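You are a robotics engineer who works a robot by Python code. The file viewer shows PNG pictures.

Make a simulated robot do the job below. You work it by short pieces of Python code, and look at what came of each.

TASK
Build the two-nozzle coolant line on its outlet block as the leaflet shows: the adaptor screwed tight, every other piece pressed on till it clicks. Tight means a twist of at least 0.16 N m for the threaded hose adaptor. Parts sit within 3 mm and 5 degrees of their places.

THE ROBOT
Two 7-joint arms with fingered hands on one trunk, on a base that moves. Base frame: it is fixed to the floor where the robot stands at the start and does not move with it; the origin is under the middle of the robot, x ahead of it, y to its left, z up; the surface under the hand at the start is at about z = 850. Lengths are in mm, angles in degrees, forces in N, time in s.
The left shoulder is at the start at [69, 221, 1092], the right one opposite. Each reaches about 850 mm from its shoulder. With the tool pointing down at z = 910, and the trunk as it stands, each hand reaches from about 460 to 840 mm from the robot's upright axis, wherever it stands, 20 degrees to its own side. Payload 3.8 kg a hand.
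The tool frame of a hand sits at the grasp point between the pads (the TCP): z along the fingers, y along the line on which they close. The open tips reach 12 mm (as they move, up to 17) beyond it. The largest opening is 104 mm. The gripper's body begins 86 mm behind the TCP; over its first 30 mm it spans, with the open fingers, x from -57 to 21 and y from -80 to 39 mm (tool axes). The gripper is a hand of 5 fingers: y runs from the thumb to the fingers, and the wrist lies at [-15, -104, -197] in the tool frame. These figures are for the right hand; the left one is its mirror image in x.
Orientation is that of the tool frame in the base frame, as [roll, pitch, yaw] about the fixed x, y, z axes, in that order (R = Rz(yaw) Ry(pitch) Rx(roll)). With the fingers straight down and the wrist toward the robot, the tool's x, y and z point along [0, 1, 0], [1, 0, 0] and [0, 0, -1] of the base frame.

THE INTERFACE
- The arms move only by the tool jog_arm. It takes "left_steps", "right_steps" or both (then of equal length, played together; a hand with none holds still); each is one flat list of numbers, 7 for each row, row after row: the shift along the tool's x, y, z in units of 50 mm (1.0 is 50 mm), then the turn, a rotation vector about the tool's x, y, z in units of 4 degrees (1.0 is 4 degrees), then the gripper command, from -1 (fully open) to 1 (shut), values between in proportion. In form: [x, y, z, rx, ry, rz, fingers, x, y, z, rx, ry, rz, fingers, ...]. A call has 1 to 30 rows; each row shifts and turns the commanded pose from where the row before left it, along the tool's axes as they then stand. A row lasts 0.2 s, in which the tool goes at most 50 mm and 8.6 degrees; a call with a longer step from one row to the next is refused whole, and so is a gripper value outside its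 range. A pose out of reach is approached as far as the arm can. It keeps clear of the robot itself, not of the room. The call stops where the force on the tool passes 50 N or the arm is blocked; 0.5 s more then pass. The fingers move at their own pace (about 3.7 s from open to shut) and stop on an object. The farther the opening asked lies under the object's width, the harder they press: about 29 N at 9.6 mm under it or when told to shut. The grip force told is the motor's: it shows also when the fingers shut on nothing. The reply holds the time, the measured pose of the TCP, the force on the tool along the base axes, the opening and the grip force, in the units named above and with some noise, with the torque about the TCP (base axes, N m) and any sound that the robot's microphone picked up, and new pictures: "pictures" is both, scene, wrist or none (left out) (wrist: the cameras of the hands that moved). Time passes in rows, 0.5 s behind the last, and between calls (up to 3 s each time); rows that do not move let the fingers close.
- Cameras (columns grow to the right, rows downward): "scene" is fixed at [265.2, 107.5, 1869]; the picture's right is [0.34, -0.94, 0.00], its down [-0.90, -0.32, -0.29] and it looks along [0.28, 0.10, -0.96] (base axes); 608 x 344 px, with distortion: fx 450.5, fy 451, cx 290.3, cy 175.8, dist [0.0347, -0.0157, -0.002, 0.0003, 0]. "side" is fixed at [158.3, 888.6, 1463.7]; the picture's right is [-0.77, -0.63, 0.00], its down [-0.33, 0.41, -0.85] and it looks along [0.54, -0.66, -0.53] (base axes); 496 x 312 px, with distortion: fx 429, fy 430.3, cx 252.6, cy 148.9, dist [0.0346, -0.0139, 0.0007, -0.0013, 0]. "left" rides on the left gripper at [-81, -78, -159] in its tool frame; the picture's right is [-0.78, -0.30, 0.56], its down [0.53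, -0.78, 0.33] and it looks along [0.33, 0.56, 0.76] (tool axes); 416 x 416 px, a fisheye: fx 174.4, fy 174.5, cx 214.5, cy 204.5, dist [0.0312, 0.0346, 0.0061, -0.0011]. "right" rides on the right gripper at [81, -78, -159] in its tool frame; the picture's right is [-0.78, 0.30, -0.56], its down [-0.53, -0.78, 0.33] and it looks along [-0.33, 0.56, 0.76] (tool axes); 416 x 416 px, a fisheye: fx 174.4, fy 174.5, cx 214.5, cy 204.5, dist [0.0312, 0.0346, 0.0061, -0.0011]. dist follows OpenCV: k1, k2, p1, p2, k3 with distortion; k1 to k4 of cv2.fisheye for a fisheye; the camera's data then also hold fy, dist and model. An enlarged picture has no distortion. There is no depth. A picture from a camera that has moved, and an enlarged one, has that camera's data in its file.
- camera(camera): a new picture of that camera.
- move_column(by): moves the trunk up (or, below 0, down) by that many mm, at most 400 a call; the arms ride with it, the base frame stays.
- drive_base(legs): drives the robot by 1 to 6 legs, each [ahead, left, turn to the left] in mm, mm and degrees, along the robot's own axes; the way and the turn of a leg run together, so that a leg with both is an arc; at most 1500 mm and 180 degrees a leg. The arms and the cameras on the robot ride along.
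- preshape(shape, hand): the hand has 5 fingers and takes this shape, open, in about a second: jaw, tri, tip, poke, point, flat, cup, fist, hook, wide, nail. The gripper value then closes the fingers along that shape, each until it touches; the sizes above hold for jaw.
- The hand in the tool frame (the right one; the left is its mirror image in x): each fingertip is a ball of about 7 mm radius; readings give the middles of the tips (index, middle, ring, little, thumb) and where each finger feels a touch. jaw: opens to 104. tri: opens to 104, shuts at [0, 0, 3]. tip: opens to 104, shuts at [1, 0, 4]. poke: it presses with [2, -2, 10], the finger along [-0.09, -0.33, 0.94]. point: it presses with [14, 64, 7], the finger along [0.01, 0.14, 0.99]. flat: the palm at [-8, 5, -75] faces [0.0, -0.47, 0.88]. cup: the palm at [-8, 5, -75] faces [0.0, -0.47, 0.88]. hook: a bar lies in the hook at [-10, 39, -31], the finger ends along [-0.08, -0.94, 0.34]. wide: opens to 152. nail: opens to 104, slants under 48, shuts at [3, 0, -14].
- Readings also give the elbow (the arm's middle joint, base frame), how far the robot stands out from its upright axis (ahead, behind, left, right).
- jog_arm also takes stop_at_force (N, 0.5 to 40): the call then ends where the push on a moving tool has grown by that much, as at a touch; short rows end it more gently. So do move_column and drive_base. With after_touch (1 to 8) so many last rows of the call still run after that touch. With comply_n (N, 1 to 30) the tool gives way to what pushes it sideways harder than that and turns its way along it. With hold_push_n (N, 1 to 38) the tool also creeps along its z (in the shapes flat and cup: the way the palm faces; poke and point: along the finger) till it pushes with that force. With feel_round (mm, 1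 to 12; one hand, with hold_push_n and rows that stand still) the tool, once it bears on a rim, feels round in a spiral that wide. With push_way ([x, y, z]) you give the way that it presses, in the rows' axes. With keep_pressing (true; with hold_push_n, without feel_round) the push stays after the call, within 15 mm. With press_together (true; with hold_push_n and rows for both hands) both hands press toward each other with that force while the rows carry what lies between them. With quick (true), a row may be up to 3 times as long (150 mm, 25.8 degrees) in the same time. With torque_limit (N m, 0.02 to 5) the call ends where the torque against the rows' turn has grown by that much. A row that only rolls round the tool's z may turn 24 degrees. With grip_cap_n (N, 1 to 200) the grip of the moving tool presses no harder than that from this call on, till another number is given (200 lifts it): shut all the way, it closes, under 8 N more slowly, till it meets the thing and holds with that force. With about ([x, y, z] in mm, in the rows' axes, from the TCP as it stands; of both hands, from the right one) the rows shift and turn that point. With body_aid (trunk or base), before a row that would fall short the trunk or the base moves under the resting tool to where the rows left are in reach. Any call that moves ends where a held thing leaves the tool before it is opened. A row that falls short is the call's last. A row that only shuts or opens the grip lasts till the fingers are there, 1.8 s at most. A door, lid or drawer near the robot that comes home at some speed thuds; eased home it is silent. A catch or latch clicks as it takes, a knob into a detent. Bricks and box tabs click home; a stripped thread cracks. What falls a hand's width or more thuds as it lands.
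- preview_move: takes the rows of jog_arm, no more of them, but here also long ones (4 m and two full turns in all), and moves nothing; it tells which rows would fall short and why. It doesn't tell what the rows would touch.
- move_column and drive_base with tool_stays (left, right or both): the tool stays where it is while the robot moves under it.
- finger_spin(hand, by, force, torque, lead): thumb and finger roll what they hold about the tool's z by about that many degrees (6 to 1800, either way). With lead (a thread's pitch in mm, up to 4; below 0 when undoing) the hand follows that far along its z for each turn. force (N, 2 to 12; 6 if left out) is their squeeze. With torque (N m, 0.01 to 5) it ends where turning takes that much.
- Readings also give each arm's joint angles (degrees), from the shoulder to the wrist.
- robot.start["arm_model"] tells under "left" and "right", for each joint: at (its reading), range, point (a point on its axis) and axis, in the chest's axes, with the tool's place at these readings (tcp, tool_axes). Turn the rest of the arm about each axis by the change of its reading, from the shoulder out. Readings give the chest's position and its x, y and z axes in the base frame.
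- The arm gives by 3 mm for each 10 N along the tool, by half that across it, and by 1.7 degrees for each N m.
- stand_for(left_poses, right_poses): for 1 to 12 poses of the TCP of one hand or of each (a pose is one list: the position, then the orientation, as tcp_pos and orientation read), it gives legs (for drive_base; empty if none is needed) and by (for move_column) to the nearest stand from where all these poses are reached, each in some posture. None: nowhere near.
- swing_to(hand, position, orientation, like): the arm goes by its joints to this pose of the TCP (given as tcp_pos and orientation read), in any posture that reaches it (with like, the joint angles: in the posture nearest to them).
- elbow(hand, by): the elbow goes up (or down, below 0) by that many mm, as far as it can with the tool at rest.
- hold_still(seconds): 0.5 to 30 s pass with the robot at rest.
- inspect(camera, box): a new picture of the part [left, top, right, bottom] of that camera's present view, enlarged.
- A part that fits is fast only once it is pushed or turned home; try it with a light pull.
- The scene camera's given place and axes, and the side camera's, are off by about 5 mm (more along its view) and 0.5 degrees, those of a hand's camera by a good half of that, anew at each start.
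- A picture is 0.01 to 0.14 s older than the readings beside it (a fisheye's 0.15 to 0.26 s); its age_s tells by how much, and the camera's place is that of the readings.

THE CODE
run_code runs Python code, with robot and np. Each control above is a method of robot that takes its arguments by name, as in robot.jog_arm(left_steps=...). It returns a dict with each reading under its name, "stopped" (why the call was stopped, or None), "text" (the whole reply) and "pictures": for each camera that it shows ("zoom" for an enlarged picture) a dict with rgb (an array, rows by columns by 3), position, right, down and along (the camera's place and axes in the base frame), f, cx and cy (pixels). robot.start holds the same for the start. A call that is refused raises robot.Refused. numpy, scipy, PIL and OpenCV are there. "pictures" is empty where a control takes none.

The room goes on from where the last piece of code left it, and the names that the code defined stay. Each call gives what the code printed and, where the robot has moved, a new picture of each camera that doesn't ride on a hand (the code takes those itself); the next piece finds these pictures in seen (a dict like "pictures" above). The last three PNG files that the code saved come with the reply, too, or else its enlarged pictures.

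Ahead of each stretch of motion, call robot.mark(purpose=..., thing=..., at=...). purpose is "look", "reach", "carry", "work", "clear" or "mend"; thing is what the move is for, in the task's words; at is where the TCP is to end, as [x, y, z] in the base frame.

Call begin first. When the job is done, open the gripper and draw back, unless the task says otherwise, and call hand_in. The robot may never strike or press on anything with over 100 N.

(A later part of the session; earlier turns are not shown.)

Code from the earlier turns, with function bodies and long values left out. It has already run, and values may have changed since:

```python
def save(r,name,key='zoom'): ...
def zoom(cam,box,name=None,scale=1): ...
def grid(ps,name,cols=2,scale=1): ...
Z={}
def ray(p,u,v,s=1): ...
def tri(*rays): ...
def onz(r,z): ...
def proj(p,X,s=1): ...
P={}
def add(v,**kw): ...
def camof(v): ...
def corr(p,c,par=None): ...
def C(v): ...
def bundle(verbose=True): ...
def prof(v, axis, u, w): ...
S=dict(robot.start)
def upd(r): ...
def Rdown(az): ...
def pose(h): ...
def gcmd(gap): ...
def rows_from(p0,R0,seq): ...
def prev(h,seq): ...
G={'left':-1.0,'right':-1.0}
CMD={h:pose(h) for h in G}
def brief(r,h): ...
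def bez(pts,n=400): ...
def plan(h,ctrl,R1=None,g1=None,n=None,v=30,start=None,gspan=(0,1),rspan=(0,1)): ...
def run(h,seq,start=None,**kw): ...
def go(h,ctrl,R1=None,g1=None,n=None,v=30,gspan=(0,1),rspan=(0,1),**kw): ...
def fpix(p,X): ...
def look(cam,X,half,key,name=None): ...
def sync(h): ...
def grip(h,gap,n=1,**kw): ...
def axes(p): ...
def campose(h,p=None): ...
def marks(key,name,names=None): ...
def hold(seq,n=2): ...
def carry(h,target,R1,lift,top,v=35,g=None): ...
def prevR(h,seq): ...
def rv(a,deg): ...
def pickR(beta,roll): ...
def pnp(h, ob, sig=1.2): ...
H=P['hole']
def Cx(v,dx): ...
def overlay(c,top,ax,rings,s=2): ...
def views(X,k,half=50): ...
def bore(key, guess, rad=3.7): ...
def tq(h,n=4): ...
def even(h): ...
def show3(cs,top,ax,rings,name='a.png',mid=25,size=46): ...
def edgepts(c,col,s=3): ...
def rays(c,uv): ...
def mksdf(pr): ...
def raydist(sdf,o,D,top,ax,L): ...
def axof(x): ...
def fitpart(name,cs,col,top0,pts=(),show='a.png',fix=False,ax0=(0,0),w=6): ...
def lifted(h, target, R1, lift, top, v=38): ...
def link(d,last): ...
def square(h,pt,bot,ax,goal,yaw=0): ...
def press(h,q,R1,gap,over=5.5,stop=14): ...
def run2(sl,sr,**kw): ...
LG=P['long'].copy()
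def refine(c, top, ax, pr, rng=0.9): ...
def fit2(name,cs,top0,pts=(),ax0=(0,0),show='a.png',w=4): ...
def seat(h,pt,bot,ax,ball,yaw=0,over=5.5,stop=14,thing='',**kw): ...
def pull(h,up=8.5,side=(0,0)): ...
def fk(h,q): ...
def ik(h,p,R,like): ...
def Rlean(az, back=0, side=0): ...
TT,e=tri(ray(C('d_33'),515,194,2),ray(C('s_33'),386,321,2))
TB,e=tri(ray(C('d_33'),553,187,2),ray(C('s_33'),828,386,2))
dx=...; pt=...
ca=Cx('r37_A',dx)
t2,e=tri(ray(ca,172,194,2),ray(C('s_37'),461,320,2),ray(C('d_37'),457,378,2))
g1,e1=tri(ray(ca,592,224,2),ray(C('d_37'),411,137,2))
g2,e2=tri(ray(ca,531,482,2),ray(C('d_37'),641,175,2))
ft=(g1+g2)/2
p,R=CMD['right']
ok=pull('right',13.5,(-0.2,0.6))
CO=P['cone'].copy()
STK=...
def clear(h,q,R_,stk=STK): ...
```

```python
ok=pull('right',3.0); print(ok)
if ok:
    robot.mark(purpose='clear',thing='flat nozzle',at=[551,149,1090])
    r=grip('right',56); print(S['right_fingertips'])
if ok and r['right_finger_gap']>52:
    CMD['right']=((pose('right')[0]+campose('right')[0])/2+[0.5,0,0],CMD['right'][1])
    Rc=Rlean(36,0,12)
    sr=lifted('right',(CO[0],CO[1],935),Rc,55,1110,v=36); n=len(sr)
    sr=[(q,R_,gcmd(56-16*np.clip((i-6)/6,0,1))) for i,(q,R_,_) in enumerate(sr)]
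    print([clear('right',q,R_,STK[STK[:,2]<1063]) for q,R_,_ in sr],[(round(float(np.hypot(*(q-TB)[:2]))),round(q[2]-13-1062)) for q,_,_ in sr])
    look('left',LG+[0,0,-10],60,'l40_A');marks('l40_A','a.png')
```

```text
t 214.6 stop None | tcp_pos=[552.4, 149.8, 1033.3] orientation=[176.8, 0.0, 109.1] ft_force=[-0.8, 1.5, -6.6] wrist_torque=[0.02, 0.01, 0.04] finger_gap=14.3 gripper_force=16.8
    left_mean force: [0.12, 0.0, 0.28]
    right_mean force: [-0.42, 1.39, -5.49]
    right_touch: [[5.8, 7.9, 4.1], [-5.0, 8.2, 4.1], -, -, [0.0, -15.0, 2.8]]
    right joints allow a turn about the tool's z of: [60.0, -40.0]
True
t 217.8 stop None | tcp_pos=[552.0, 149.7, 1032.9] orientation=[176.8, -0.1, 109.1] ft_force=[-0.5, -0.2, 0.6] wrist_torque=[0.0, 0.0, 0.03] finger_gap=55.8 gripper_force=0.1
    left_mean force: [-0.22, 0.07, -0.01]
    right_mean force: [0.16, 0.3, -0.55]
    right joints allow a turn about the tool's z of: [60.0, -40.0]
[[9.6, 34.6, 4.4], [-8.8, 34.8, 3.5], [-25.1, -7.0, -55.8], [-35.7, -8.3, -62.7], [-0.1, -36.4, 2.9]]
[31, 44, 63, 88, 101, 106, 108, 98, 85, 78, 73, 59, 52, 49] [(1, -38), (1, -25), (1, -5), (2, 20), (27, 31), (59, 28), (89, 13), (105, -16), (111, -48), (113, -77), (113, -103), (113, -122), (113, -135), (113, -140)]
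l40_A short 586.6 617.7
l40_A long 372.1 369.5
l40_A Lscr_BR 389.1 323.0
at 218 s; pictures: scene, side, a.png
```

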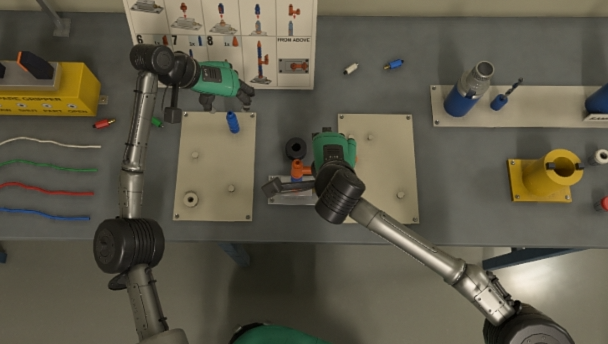

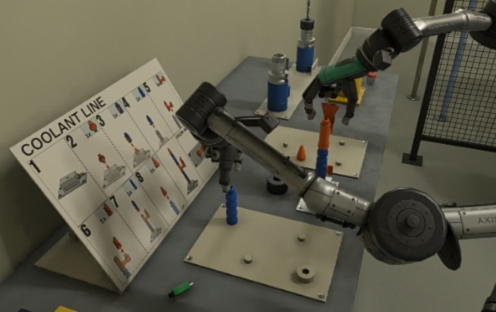

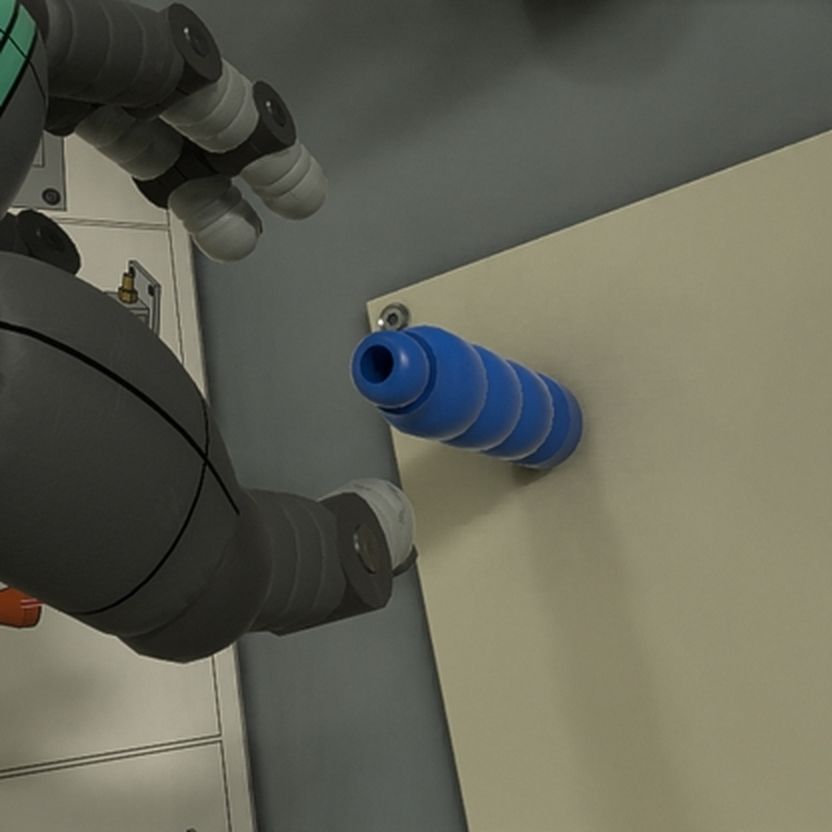

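```python
LG,e=tri(ray(C('s_23'),747,177,2),ray(C('dL'),396,50,2)); print(LG,e)
pt,Rt,dx=pnp('left',[(LG,'l40_A',377,363),('Lscr_BR','l40_A',393,319)]);print(pt)
CMD['left']=(pt,CMD['left'][1]); Rl=Rdown(-55); T=np.array([LG[0],LG[1],904.])+Rl.apply([0,0.5,0])
robot.mark(purpose='reach',thing='long hose',at=T.tolist())
sl=plan('left',[(T[0],T[1],950),T],Rl,gcmd(40),n=len(sr))
r=run2(hold(sl,3),sr); print(S['left_fingertips'],campose('left')[0],campose('right')[0])
look('left',LG+[0,0,-35],65,'l41_A');marks('l41_A','a.png')
look('side',TB+[0,0,5],24,'d_41','b.png');look('scene',TT+[8,-22,0],18,'s_41','c.png');
```

```text
[627.27 384.12 944.95] [0.12, 0.12]
shift [ 0.91  1.29  0.36 -0.01 -0.01  0.  ] res [-0.1  0.2 -0.1 -0.1]
[628.54 385.7  972.37]
t 221.3 stop None | tcp_pos=[626.4, 382.5, 906.4] orientation=[179.8, 0.2, 34.7] ft_force=[0.4, -0.3, 0.3] wrist_torque=[0.01, 0.0, 0.0] finger_gap=41.8 gripper_force=0.0
    left_mean force: [-0.16, 0.09, 0.1]
    right_mean force: [0.03, 0.45, 0.05]
    left joints allow a turn about the tool's z of: [20.0, -180.0]
    right joints allow a turn about the tool's z of: [70.0, 0.0]
t 221.3 stop None | tcp_pos=[648.7, 94.8, 938.6] orientation=[179.8, -12.1, 125.9] ft_force=[-0.2, 0.7, -0.5] wrist_torque=[0.02, -0.01, 0.0] finger_gap=40.3 gripper_force=0.2
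    left_mean force: [-0.16, 0.09, 0.1]
    right_mean force: [0.03, 0.45, 0.05]
    left joints allow a turn about the tool's z of: [20.0, -180.0]
    right joints allow a turn about the tool's z of: [70.0, 0.0]
[[-9.3, 26.8, 3.1], [8.9, 27.7, 2.7], [24.8, -6.4, -55.6], [35.9, -8.8, -61.8], [0.5, -27.7, 3.1]] [625.3  383.21 906.26] [648.4   92.58 937.17]
l41_A short 542.4 657.0
l41_A long 306.5 344.1
l41_A Lscr_BR 413.8 304.9
at 221 s; pictures: scene, side, a.png, b.png, c.png
```

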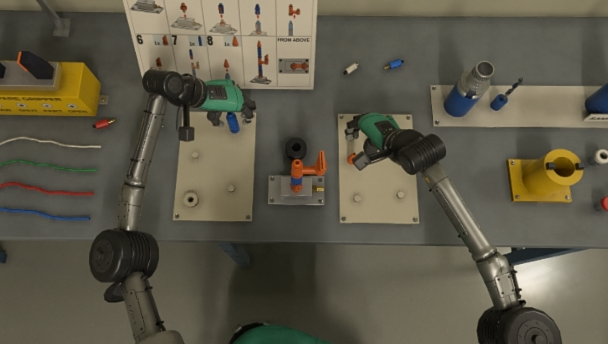

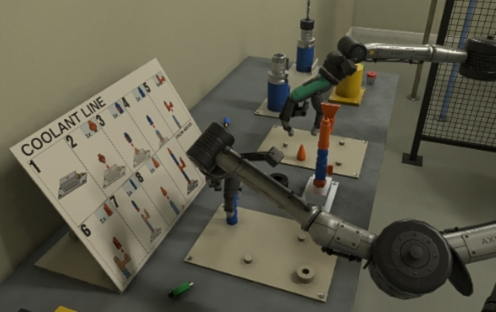

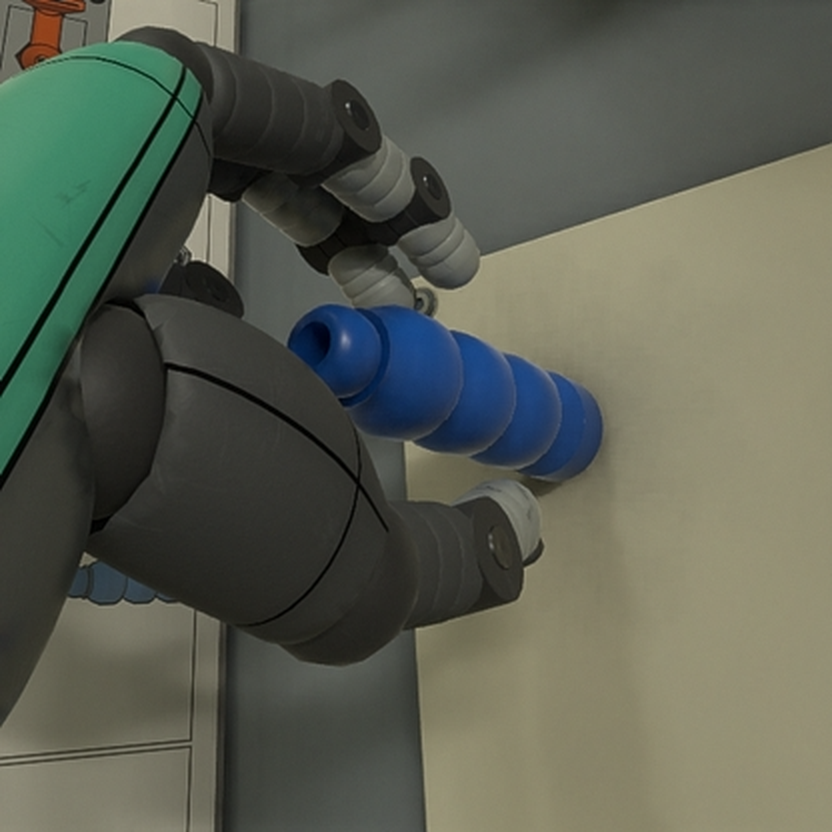

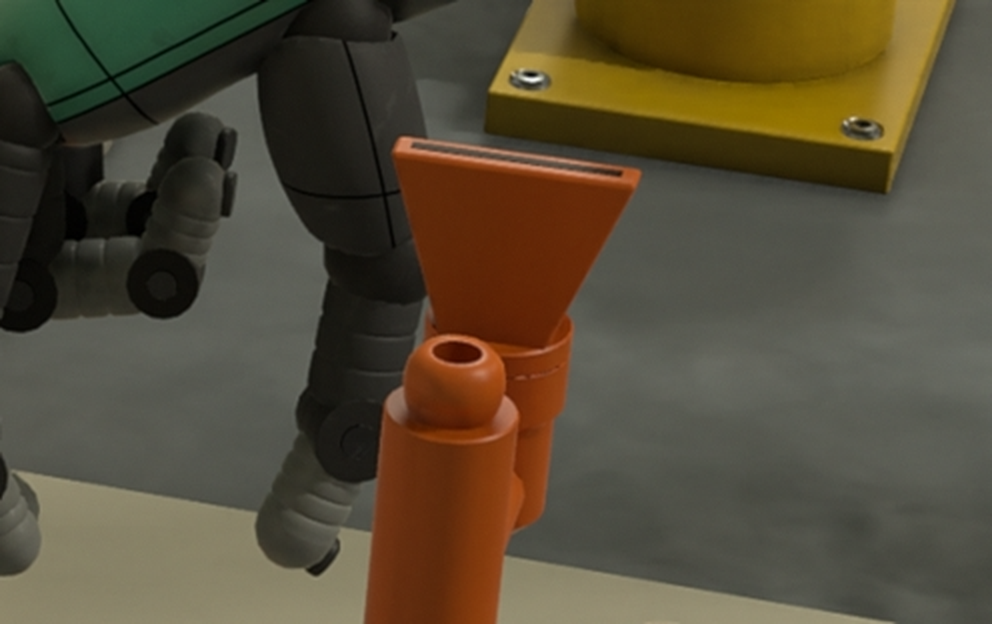

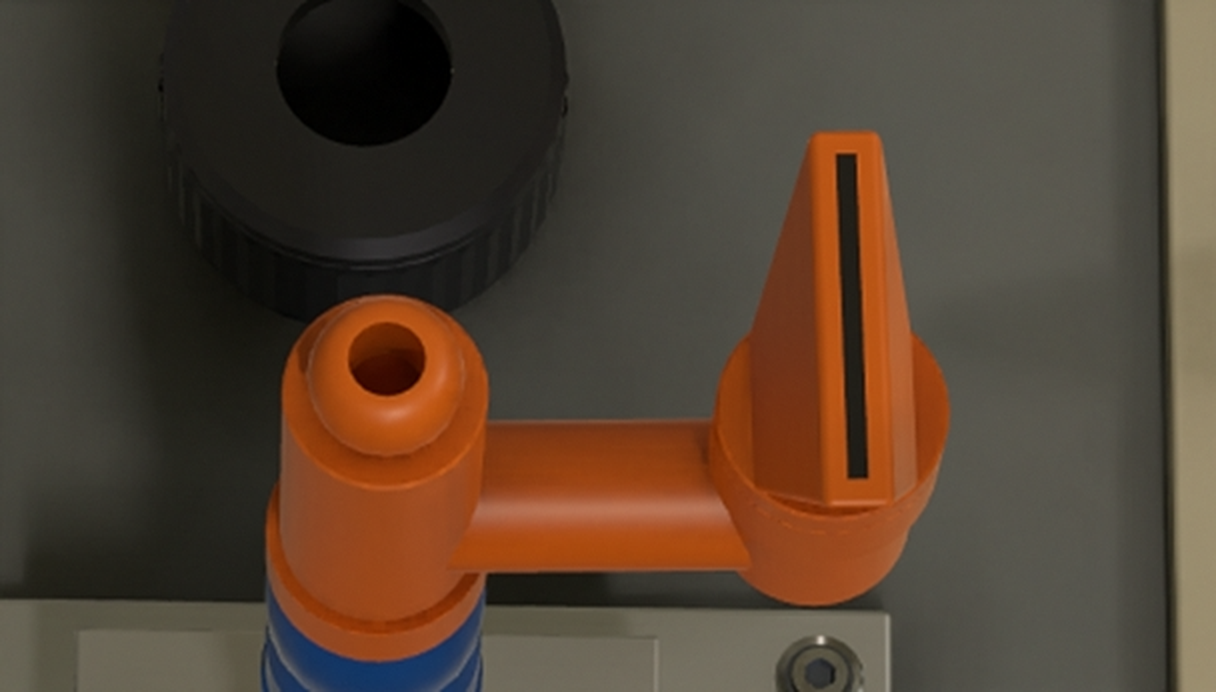

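```python
TT,e=tri(ray(C('d_41'),458,352,2),ray(C('s_41'),387,358,2)); print(TT,e); P['t_top']=TT
g1,e1=tri(ray(C('s_41'),846,154,2),ray(C('d_41'),411,145,2)); g2,e2=tri(ray(C('s_41'),858,479,2),ray(C('d_41'),622,174,2)); print((g1+g2)/2-TB,g1-g2,e1,e2,np.degrees(np.arctan2(*(g1-g2)[1::-1]))); P['fl1']=g1;P['fl2']=g2
print(S['chest position'],S['trunk travel left (down, up)'])
c=C('l41_A')
a_,ax,b_=fit2('long',[c],LG+[-1.5,-0.5,0],[ray(c,313,341,2)],show='b.png')
pt,Rt,dx=pnp('left',[(LG,'l41_A',313,341),('Lscr_BR','l41_A',421,302)]);print(pt,Rt.inv().apply(LG-pt))
```

```text
[ 534.57  192.42 1049.27] [0.03, 0.03]
[ 0.38 -0.17 33.51] [31.99 12.16 -0.03] [0.17, 0.17] [0.18, 0.18] 20.816971642611744
[29.8, -0.4, 1100.3] [-175.0, 281.0]
long top [627.71 383.37 942.99] lean x,y [ 0.27 -0.37] bottom [627.29 383.95 852.79]
shift [ 1.6   0.64 -0.07 -0.01 -0.03  0.  ] res [ 0.9 -0.4 -1.7  0.7]
[626.9  383.85 906.18] [  0.35   0.12 -38.77]
at 221 s; pictures: b.png
```

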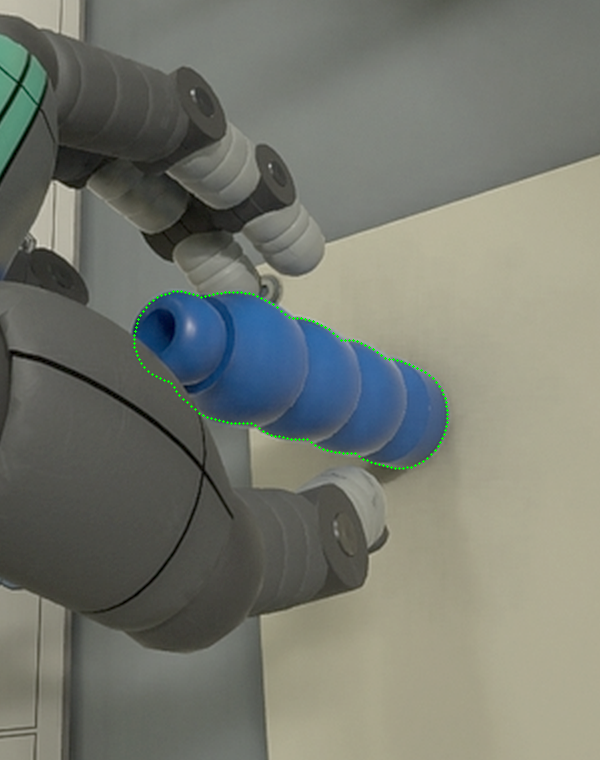

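```python
CMD['left']=(pt,Rl); q=pt+[0.4,0,-2.3]
r=run('left',[(q,Rl,gcmd(36))]+[(q,Rl,1.0)]*3,grip_cap_n=12); print(S['left_fingertips'])
if even('left'):
    Rl2=Rdown(-45); T=np.array([TT[0],TT[1],1105.5])+Rl2.apply([0,0.8,0])
    seq=hold(lifted('left',T,Rl2,90,1140,v=36),3)
    print([(round(float(np.hypot(*(q-TT)[:2]))),round(q[2]-50-1049)) for q,_,_ in seq],[clear('left',q,R_,STK[STK[:,2]<1063]) for q,R_,_ in seq])
    pv=robot.preview_move(left_steps=rows_from(*CMD['left'],seq))['text']; print(pv)
    if pv.startswith('every'):
        robot.mark(purpose='carry',thing='long hose',at=T.tolist())
        r=run('left',seq); print(S['left_fingertips'],campose('left')[0],T)
        look('left',TT+[0,0,10],72,'l42_A');marks('l42_A','a.png',['blk_FL','blk_FR','blk_BL','blk_BR','bscr_FL','bscr_FR','bscr_BL','bscr_BR','fl1','fl2','Rscr_FL','Lscr_FR','Lscr_BR'])
        look('side',TT+[0,0,35],32,'d_42','b.png');look('scene',TT+[0,0,45],18,'s_42','c.png')
```

```text
t 224.0 stop None | tcp_pos=[627.8, 382.8, 902.7] orientation=[179.8, 0.2, 34.7] ft_force=[-0.3, 1.0, 0.5] wrist_torque=[0.04, 0.01, 0.01] finger_gap=17.1 gripper_force=9.9
    left_mean force: [0.03, 0.2, -0.03]
    left_touch: [[-6.8, 10.8, 4.1], [5.6, 11.4, 3.5], -, -, [-1.4, -11.5, 3.0]]
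    right_mean force: [-0.09, 0.04, 0.25]
    left joints allow a turn about the tool's z of: [30.0, -180.0]
[[-8.8, 14.1, 3.6], [8.9, 15.2, 3.1], [25.6, -6.5, -62.9], [35.4, -7.9, -68.8], [0.1, -16.9, 3.4]]
[(213, -191), (213, -181), (213, -164), (213, -142), (213, -116), (213, -86), (212, -54), (206, -20), (188, 9), (157, 26), (124, 33), (92, 36), (62, 37), (36, 35), (15, 31), (2, 21), (1, 10), (1, 6), (1, 6), (1, 6), (1, 6)] [172, 173, 176, 182, 185, 190, 198, 207, 207, 193, 176, 159, 145, 133, 123, 111, 101, 97, 97, 97, 97]
every row is in reach
left fingertips at the last pose, as now bent (base frame): [[538.0, 175.0, 1101.0], [551.0, 187.0, 1102.0], [547.0, 214.0, 1168.0], [554.0, 222.0, 1174.0], [522.0, 203.0, 1102.0]]
t 228.3 stop None | tcp_pos=[534.2, 190.6, 1104.3] orientation=[-179.8, 0.1, 44.8] ft_force=[0.5, -0.1, 0.0] wrist_torque=[0.0, -0.01, -0.02] finger_gap=16.8 gripper_force=12.4
    left_mean force: [0.04, 0.09, -0.55]
    left_touch: [[-7.2, 10.2, 3.3], [6.3, 11.2, 3.5], -, -, [-0.4, -9.9, 3.1]]
    right_mean force: [-0.06, -0.11, -0.3]
    left joints allow a turn about the tool's z of: [80.0, -160.0]
[[-8.8, 14.1, 3.6], [8.9, 13.6, 2.6], [24.8, -4.3, -66.3], [36.7, -4.8, -70.3], [-0.2, -17.0, 3.3]] [ 533.31  191.27 1105.53] [ 535.13  191.86 1105.5 ]
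l42_A blk_FL 632.8 518.7
l42_A blk_BL 527.6 510.4
l42_A blk_BR 523.0 349.3
l42_A blk_FR 620.4 346.6
l42_A bscr_BL 540.0 561.9
l42_A bscr_FL 663.5 575.4
l42_A bscr_FR 641.6 311.2
l42_A Lscr_BR 247.1 638.0
l42_A Lscr_FR 791.5 746.0
l42_A Rscr_FL 723.5 193.6
l42_A bscr_BR 532.0 316.5
l42_A fl1 334.9 213.2
l42_A fl2 438.9 195.7
at 228 s; pictures: scene, side, a.png, b.png, c.png
```

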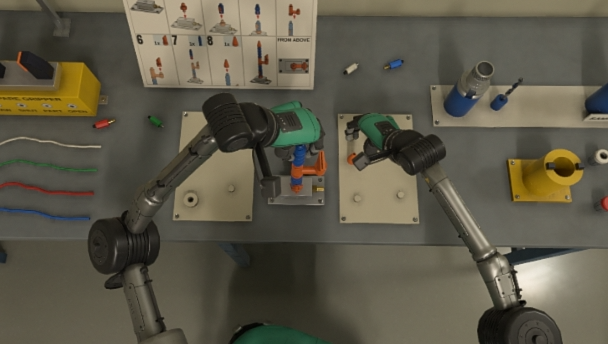

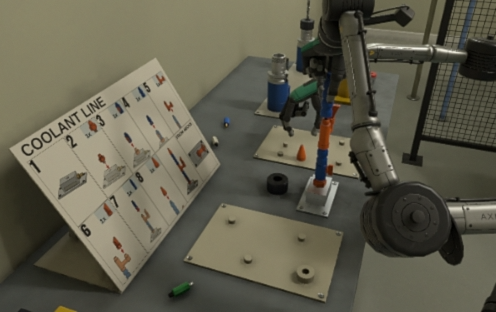

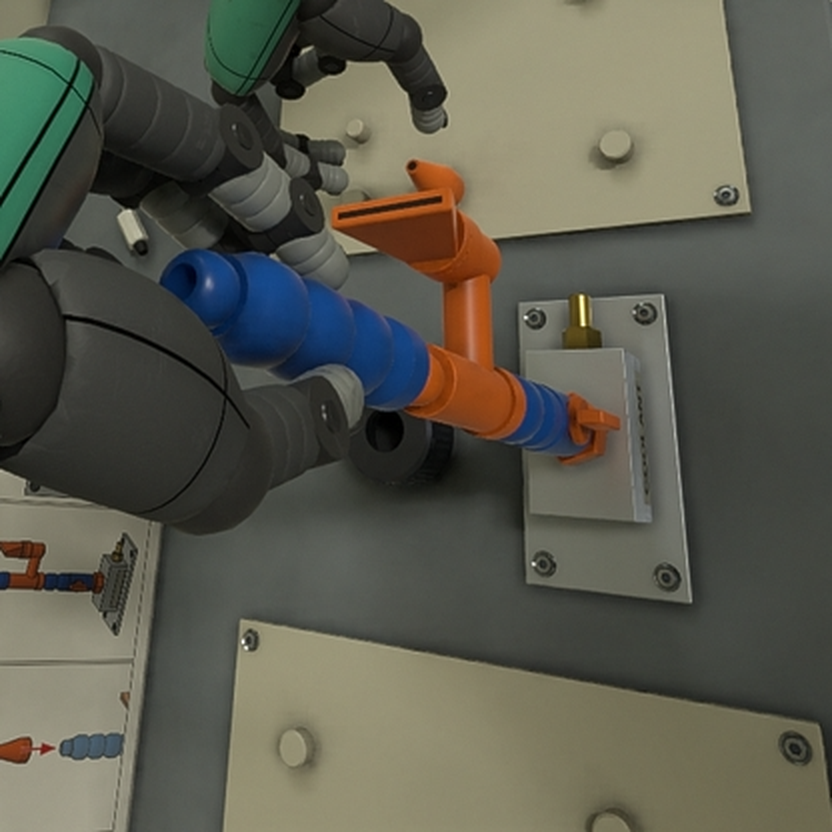

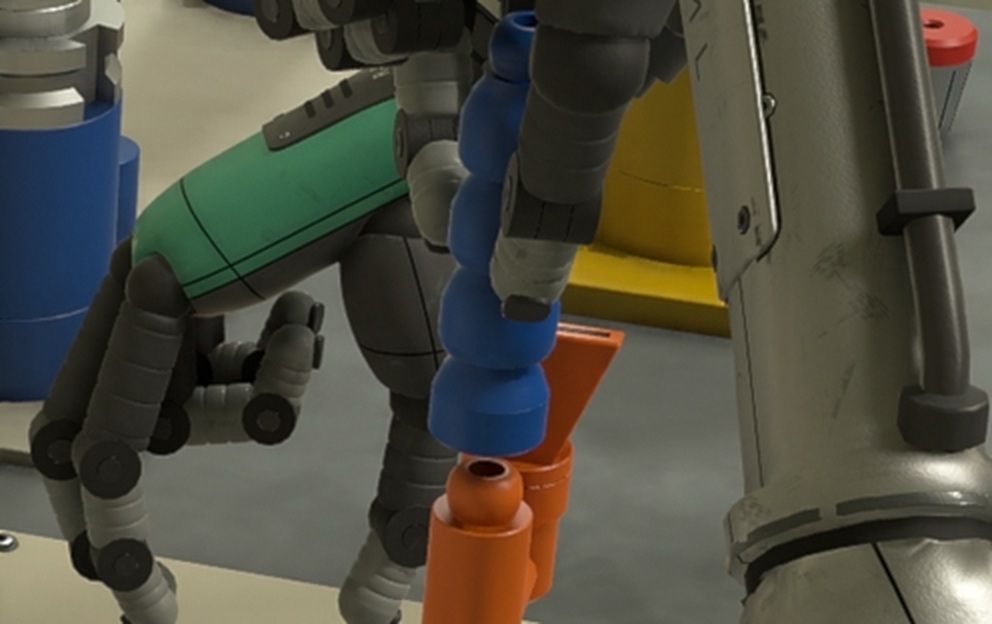

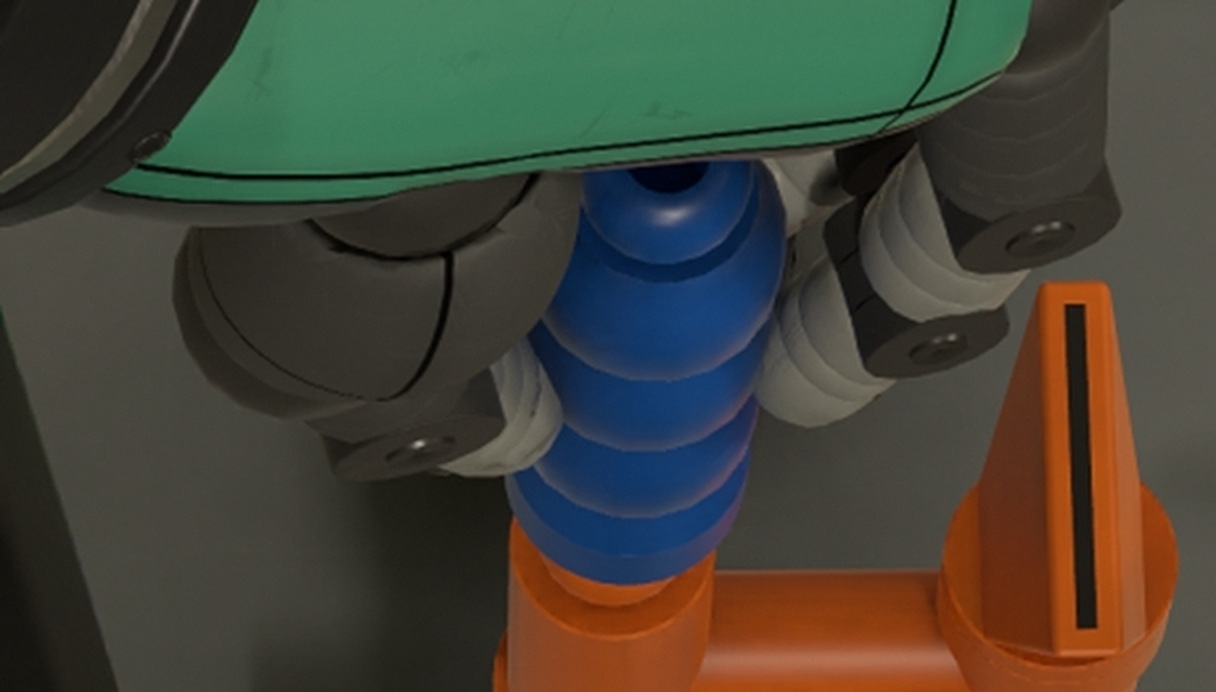

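```python
pt,Rt,dx=pnp('left',[('blk_FL','l42_A',635,520),('blk_BL','l42_A',530,512),('blk_FR','l42_A',623,348),('bscr_BL','l42_A',542,564),('bscr_FL','l42_A',666,577),('bscr_FR','l42_A',644,313),('bscr_BR','l42_A',534,318),('Lscr_BR','l42_A',249,640),('Lscr_FR','l42_A',795,748),('Rscr_FL','l42_A',726,195),('fl1','l42_A',338,215),('fl2','l42_A',442,199)]);print(pt)
c=Cx('l42_A',dx); pts=[ray(c,180,281,2),ray(C('d_42'),524,20,2)]; lt,e=tri(*pts); print(lt-TT,e)
lt,ax,lb=fit2('long',[c,C('d_42'),C('s_42')],lt,pts[:1],ax0=(0.5,-1)); print(lt-TT,lb-TT)
```

```text
shift [ 0.89 -0.35  0.54  0.01 -0.01  0.01] res [ 0.4  0.5 -0.   0.2 -0.2  0.3  0.3 -0.4  0.   0.2 -0.2 -0.3  0.  -0.  -0.1 -0.4 -0.5  0.2 -0.2  0.  -0.1  0.5  0.2 -0.9]
[ 534.2   190.92 1106.07]
[ 2.96 -3.07 97.22] [0.65, 0.65]
long top [ 536.6   189.35 1146.76] lean x,y [ 0.35 -1.78] bottom [ 536.04  192.15 1056.61]
[ 2.03 -3.07 97.5 ] [ 1.48 -0.28  7.34]
at 228 s; pictures: a.png
```

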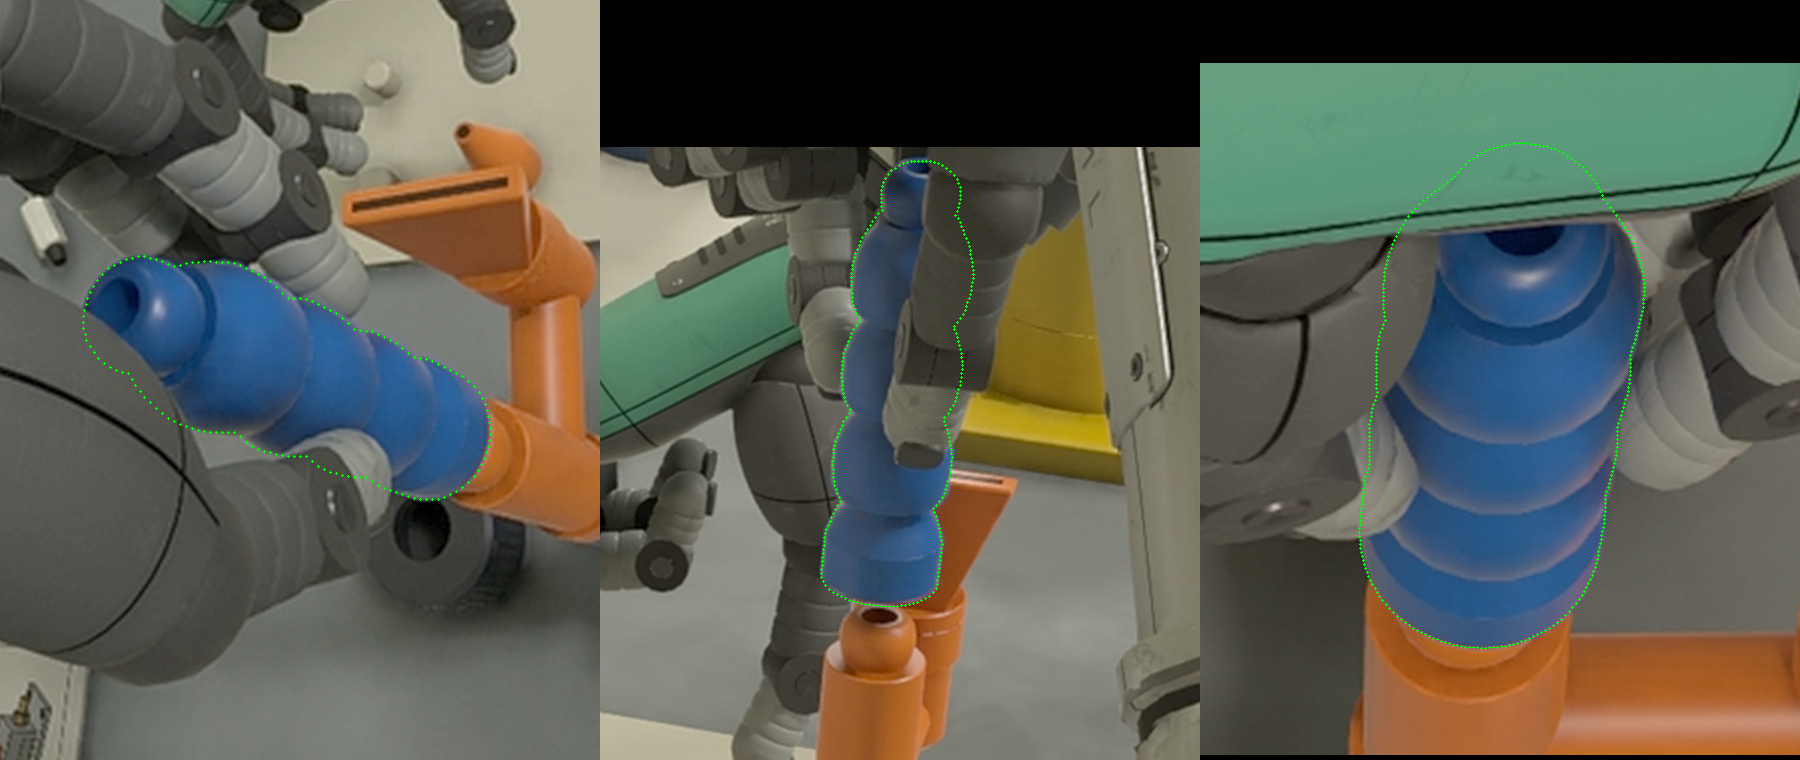

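```python
r=seat('left',pt,lb,ax,TT,0,over=6.5,stop=16,thing='long hose',grip_cap_n=15); print(S['left_fingertips'],campose('left')[0])
look('left',TT+[0,0,10],72,'l43_A','a.png')
look('side',TT+[0,0,35],32,'d_43','b.png');look('scene',TT+[0,0,45],18,'s_43','c.png'); print(proj(C('d_43'),TT+[0,0,80],2),proj(C('s_43'),TT+[0,0,80],2))
```

```text
t 231.9 stop None | tcp_pos=[531.6, 192.6, 1086.0] orientation=[178.2, 0.8, 44.8] ft_force=[0.5, 0.1, 9.8] wrist_torque=[0.02, -0.01, -0.01] finger_gap=16.6 gripper_force=15.1
    left_touch: [[-6.6, 9.5, 4.1], [6.0, 10.1, 3.1], -, -, [0.8, -11.6, 3.5]]
    left joints allow a turn about the tool's z of: [80.0, -170.0]
    heard: snap
[[-8.8, 14.1, 3.6], [8.9, 13.6, 2.6], [24.8, -4.3, -66.3], [36.7, -4.8, -70.3], [-0.5, -16.2, 2.5]] [ 531.3   193.14 1085.63]
[523.02 111.94] [626.38 223.47]
at 232 s; pictures: scene, side, a.png, b.png, c.png
```

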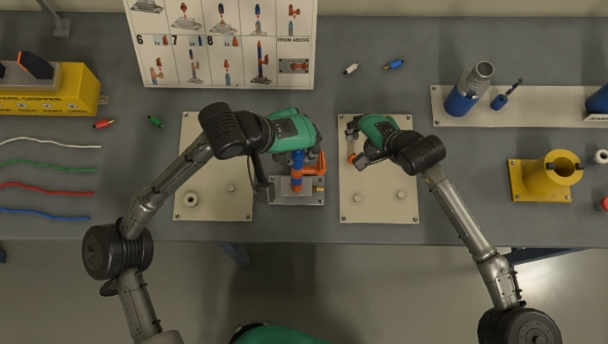

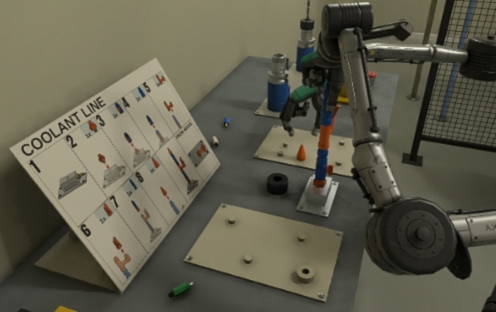

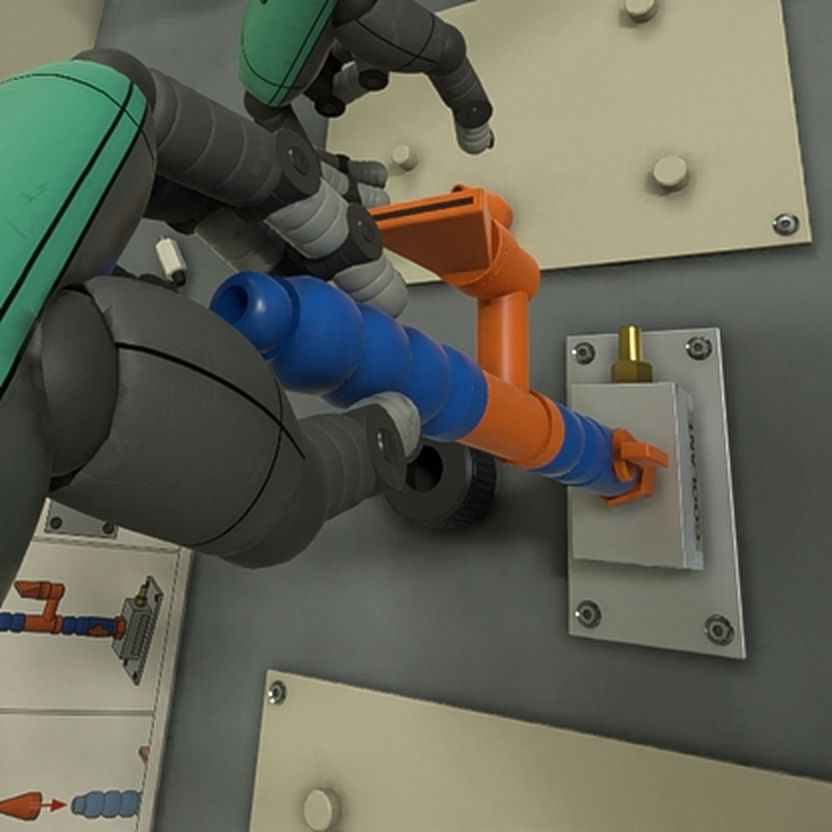

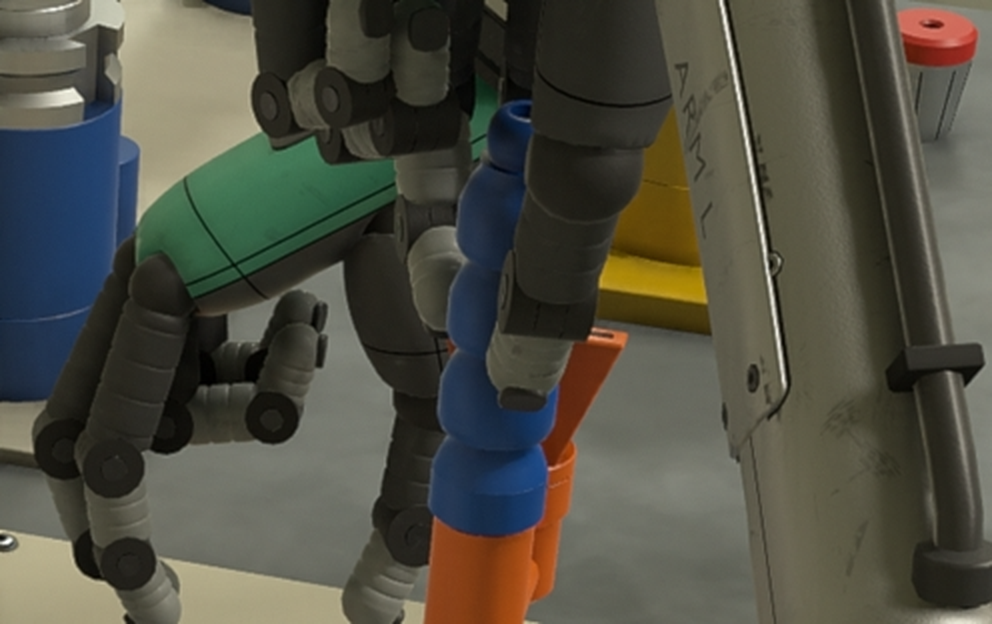

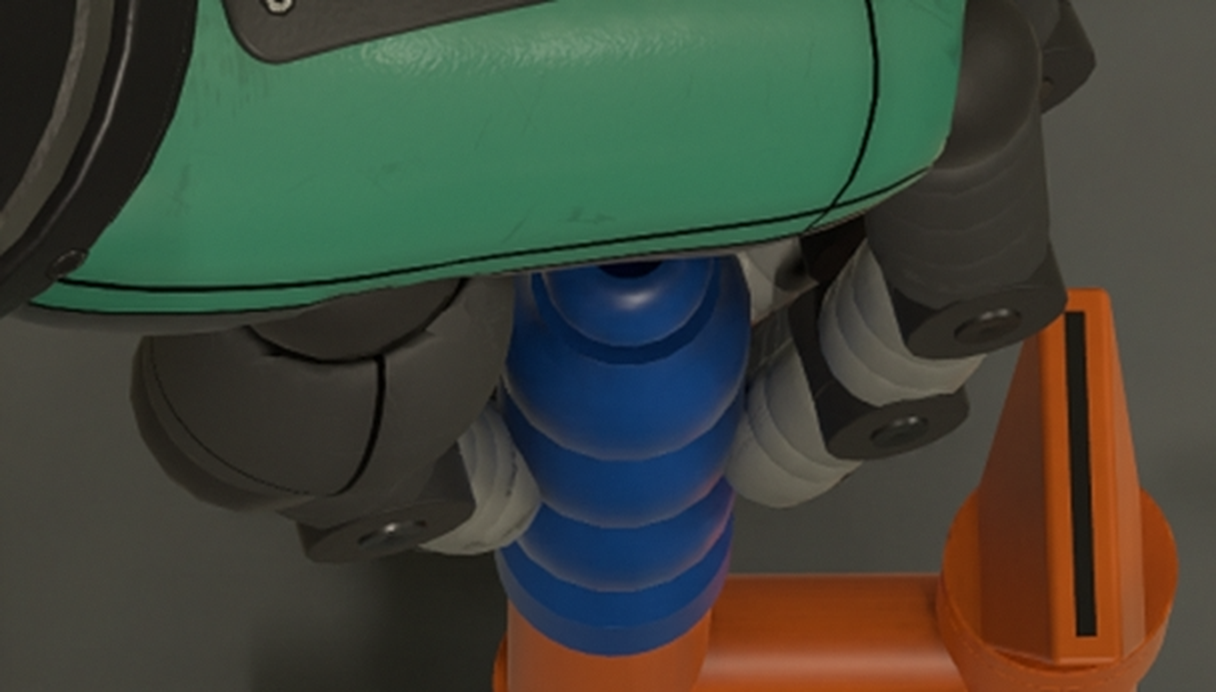

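```python
ok=pull('left',11,(0.6,0)); print(ok)
if ok:
    robot.mark(purpose='clear',thing='long hose',at=[610,395,1030])
    r=grip('left',42); print(S['left_fingertips'])
look('right',CO+[10,0,-20],75,'r44_A');marks('r44_A','a.png'); print(S['right_tcp_pos'],campose('right')[0])
```

```text
t 233.2 stop None | tcp_pos=[533.1, 193.7, 1088.4] orientation=[178.7, 1.0, 44.9] ft_force=[-0.3, -0.5, -8.5] wrist_torque=[0.05, 0.02, 0.0] finger_gap=16.3 gripper_force=15.5
    left_mean force: [-0.43, 0.0, -7.98]
    left_touch: [[-7.2, 9.8, 3.7], [6.1, 11.3, 2.5], -, -, [1.0, -11.4, 3.0]]
    right_mean force: [0.22, 0.09, -0.26]
    left joints allow a turn about the tool's z of: [80.0, -170.0]
True
t 236.2 stop None | tcp_pos=[533.7, 193.1, 1087.3] orientation=[178.6, 0.9, 44.8] ft_force=[0.5, -1.5, 0.0] wrist_torque=[-0.03, 0.01, 0.0] finger_gap=41.9 gripper_force=0.1
    left_mean force: [0.18, -0.02, -0.38]
    right_mean force: [0.16, 0.13, -0.14]
    left joints allow a turn about the tool's z of: [80.0, -170.0]
[[-9.6, 28.6, 4.1], [9.3, 28.1, 4.4], [24.6, -6.1, -57.1], [36.7, -8.2, -63.3], [0.1, -29.5, 3.1]]
r44_A blk_BR 21.8 290.0
r44_A tee 565.5 206.3
r44_A tee2 643.6 327.5
r44_A cone 437.7 366.8
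r44_A Rscr_BL 524.1 152.4
r44_A Rscr_BR 822.8 411.1
r44_A Rcor_BL 516.9 129.0
r44_A flat_B 794.6 516.1
r44_A Rpeg 201.4 708.3
r44_A bscr_BR 100.8 358.3
[648.4, 94.2, 938.2] [646.94  91.61 937.31]
at 236 s; pictures: scene, side, a.png
```

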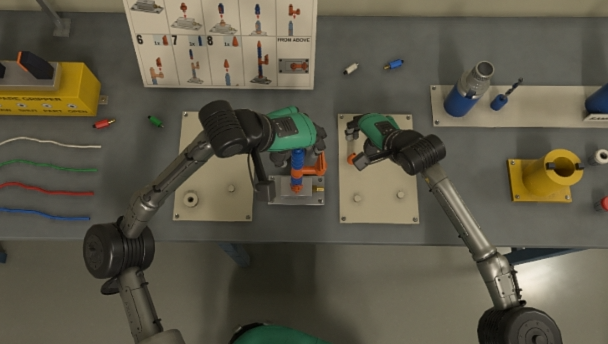

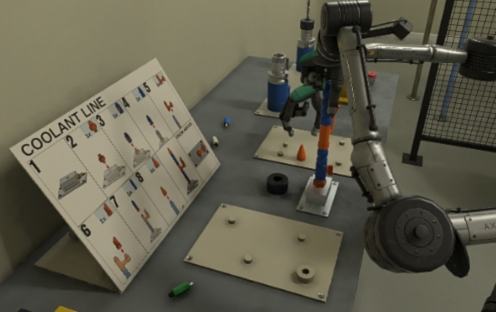

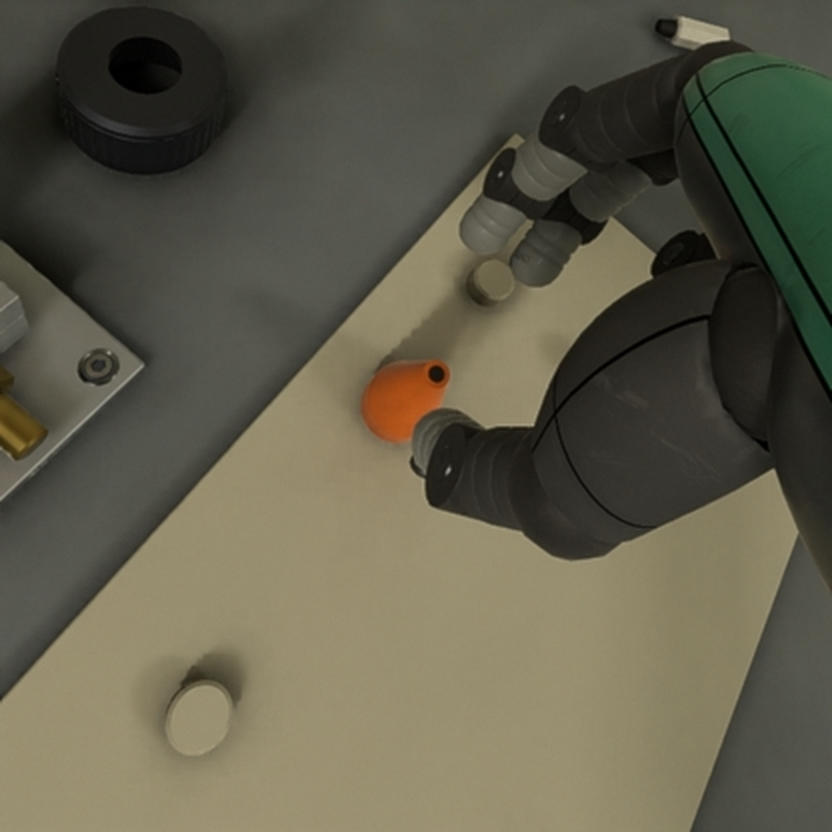

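```python
pt,Rt,dx=pnp('right',[('cone','r44_A',436,374),('Rpeg','r44_A',199,718),('bscr_BR','r44_A',98,365),('Rcor_BL','r44_A',516,135)]);print(pt,S['right_joint angles'])
CMD['right']=(pt,CMD['right'][1]); CMD['left']=((pose('left')[0]+campose('left')[0])/2+[0.5,0,0],CMD['left'][1])
Rc=Rlean(35,0,12); T=np.array([CO[0],CO[1],871.5])-np.r_[Rc.apply([0,0,3.5])[:2],0]
sl=lifted('left',(610,395,1060),Rdown(-55),62,1170,v=38)
sr=plan('right',[(T[0],T[1],910),T],Rc,gcmd(38),n=len(sl))
print([(round(float(np.hypot(*(q-TT)[:2]))),round(q[2]-13-1129)) for q,_,_ in sl],[clear('left',q,R_) for q,R_,_ in sl],[clear('right',q,R_) for q,R_,_ in sr])
robot.mark(purpose='reach',thing='round nozzle',at=T.tolist())
r=run2(hold(sl,3),sr); print(S['right_fingertips'],campose('right')[0],T)
look('right',CO+[0,0,-20],70,'r45_A');marks('r45_A','a.png')
look('side',CO+[0,0,-10],20,'d_45');look('side',TT+[0,0,60],24,'d_45b');grid([Z['d_45'],Z['d_45b']],'b.png',1,2);look('scene',TT+[10,-35,50],30,'s_45','c.png');
```

```text
shift [ 1.27  1.43  0.6   0.03  0.01 -0.01] res [ 0.   0.2 -0.2 -0.3  0.4  0.6 -0.1 -1.2]
[648.21  93.04 937.9 ] [101.2, 10.0, -82.0, 60.0, -93.4, 57.7, -162.4]
[(1, -50), (1, -37), (1, -17), (1, 9), (23, 23), (56, 25), (91, 25), (127, 22), (161, 16), (192, 3), (210, -20), (215, -45), (216, -65), (216, -77), (216, -82)] [19, 30, 49, 73, 93, 109, 129, 152, 175, 195, 201, 198, 194, 192, 191] [51, 49, 46, 43, 39, 35, 31, 28, 25, 22, 20, 19, 18, 18, 18]
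t 239.9 stop None | tcp_pos=[609.7, 396.5, 1062.6] orientation=[-180.0, 0.0, 35.2] ft_force=[-0.3, 0.2, -0.1] wrist_torque=[-0.03, 0.02, -0.02] finger_gap=41.9 gripper_force=0.0
    left_mean force: [0.1, 0.2, 0.12]
    right_mean force: [0.12, 0.26, -0.11]
    left joints allow a turn about the tool's z of: [20.0, -180.0]
    right joints allow a turn about the tool's z of: [80.0, 0.0]
t 239.9 stop None | tcp_pos=[648.1, 93.2, 872.4] orientation=[179.8, -12.2, 124.8] ft_force=[0.0, 1.1, 1.1] wrist_torque=[-0.01, 0.0, -0.02] finger_gap=39.4 gripper_force=0.1
    left_mean force: [0.1, 0.2, 0.12]
    right_mean force: [0.12, 0.26, -0.11]
    left joints allow a turn about the tool's z of: [20.0, -180.0]
    right joints allow a turn about the tool's z of: [80.0, 0.0]
[[8.1, 25.9, 4.6], [-9.3, 26.1, 4.0], [-25.3, -6.9, -54.3], [-36.7, -7.8, -61.2], [0.1, -26.8, 2.9]] [649.52  92.38 872.11] [649.23  92.98 871.5 ]
r45_A tee 635.0 119.4
r45_A tee2 736.4 300.4
r45_A cone 459.7 350.8
r45_A Rscr_BL 535.8 84.7
r45_A Rcor_BL 523.7 55.6
at 240 s; pictures: scene, side, a.png, b.png, c.png
```

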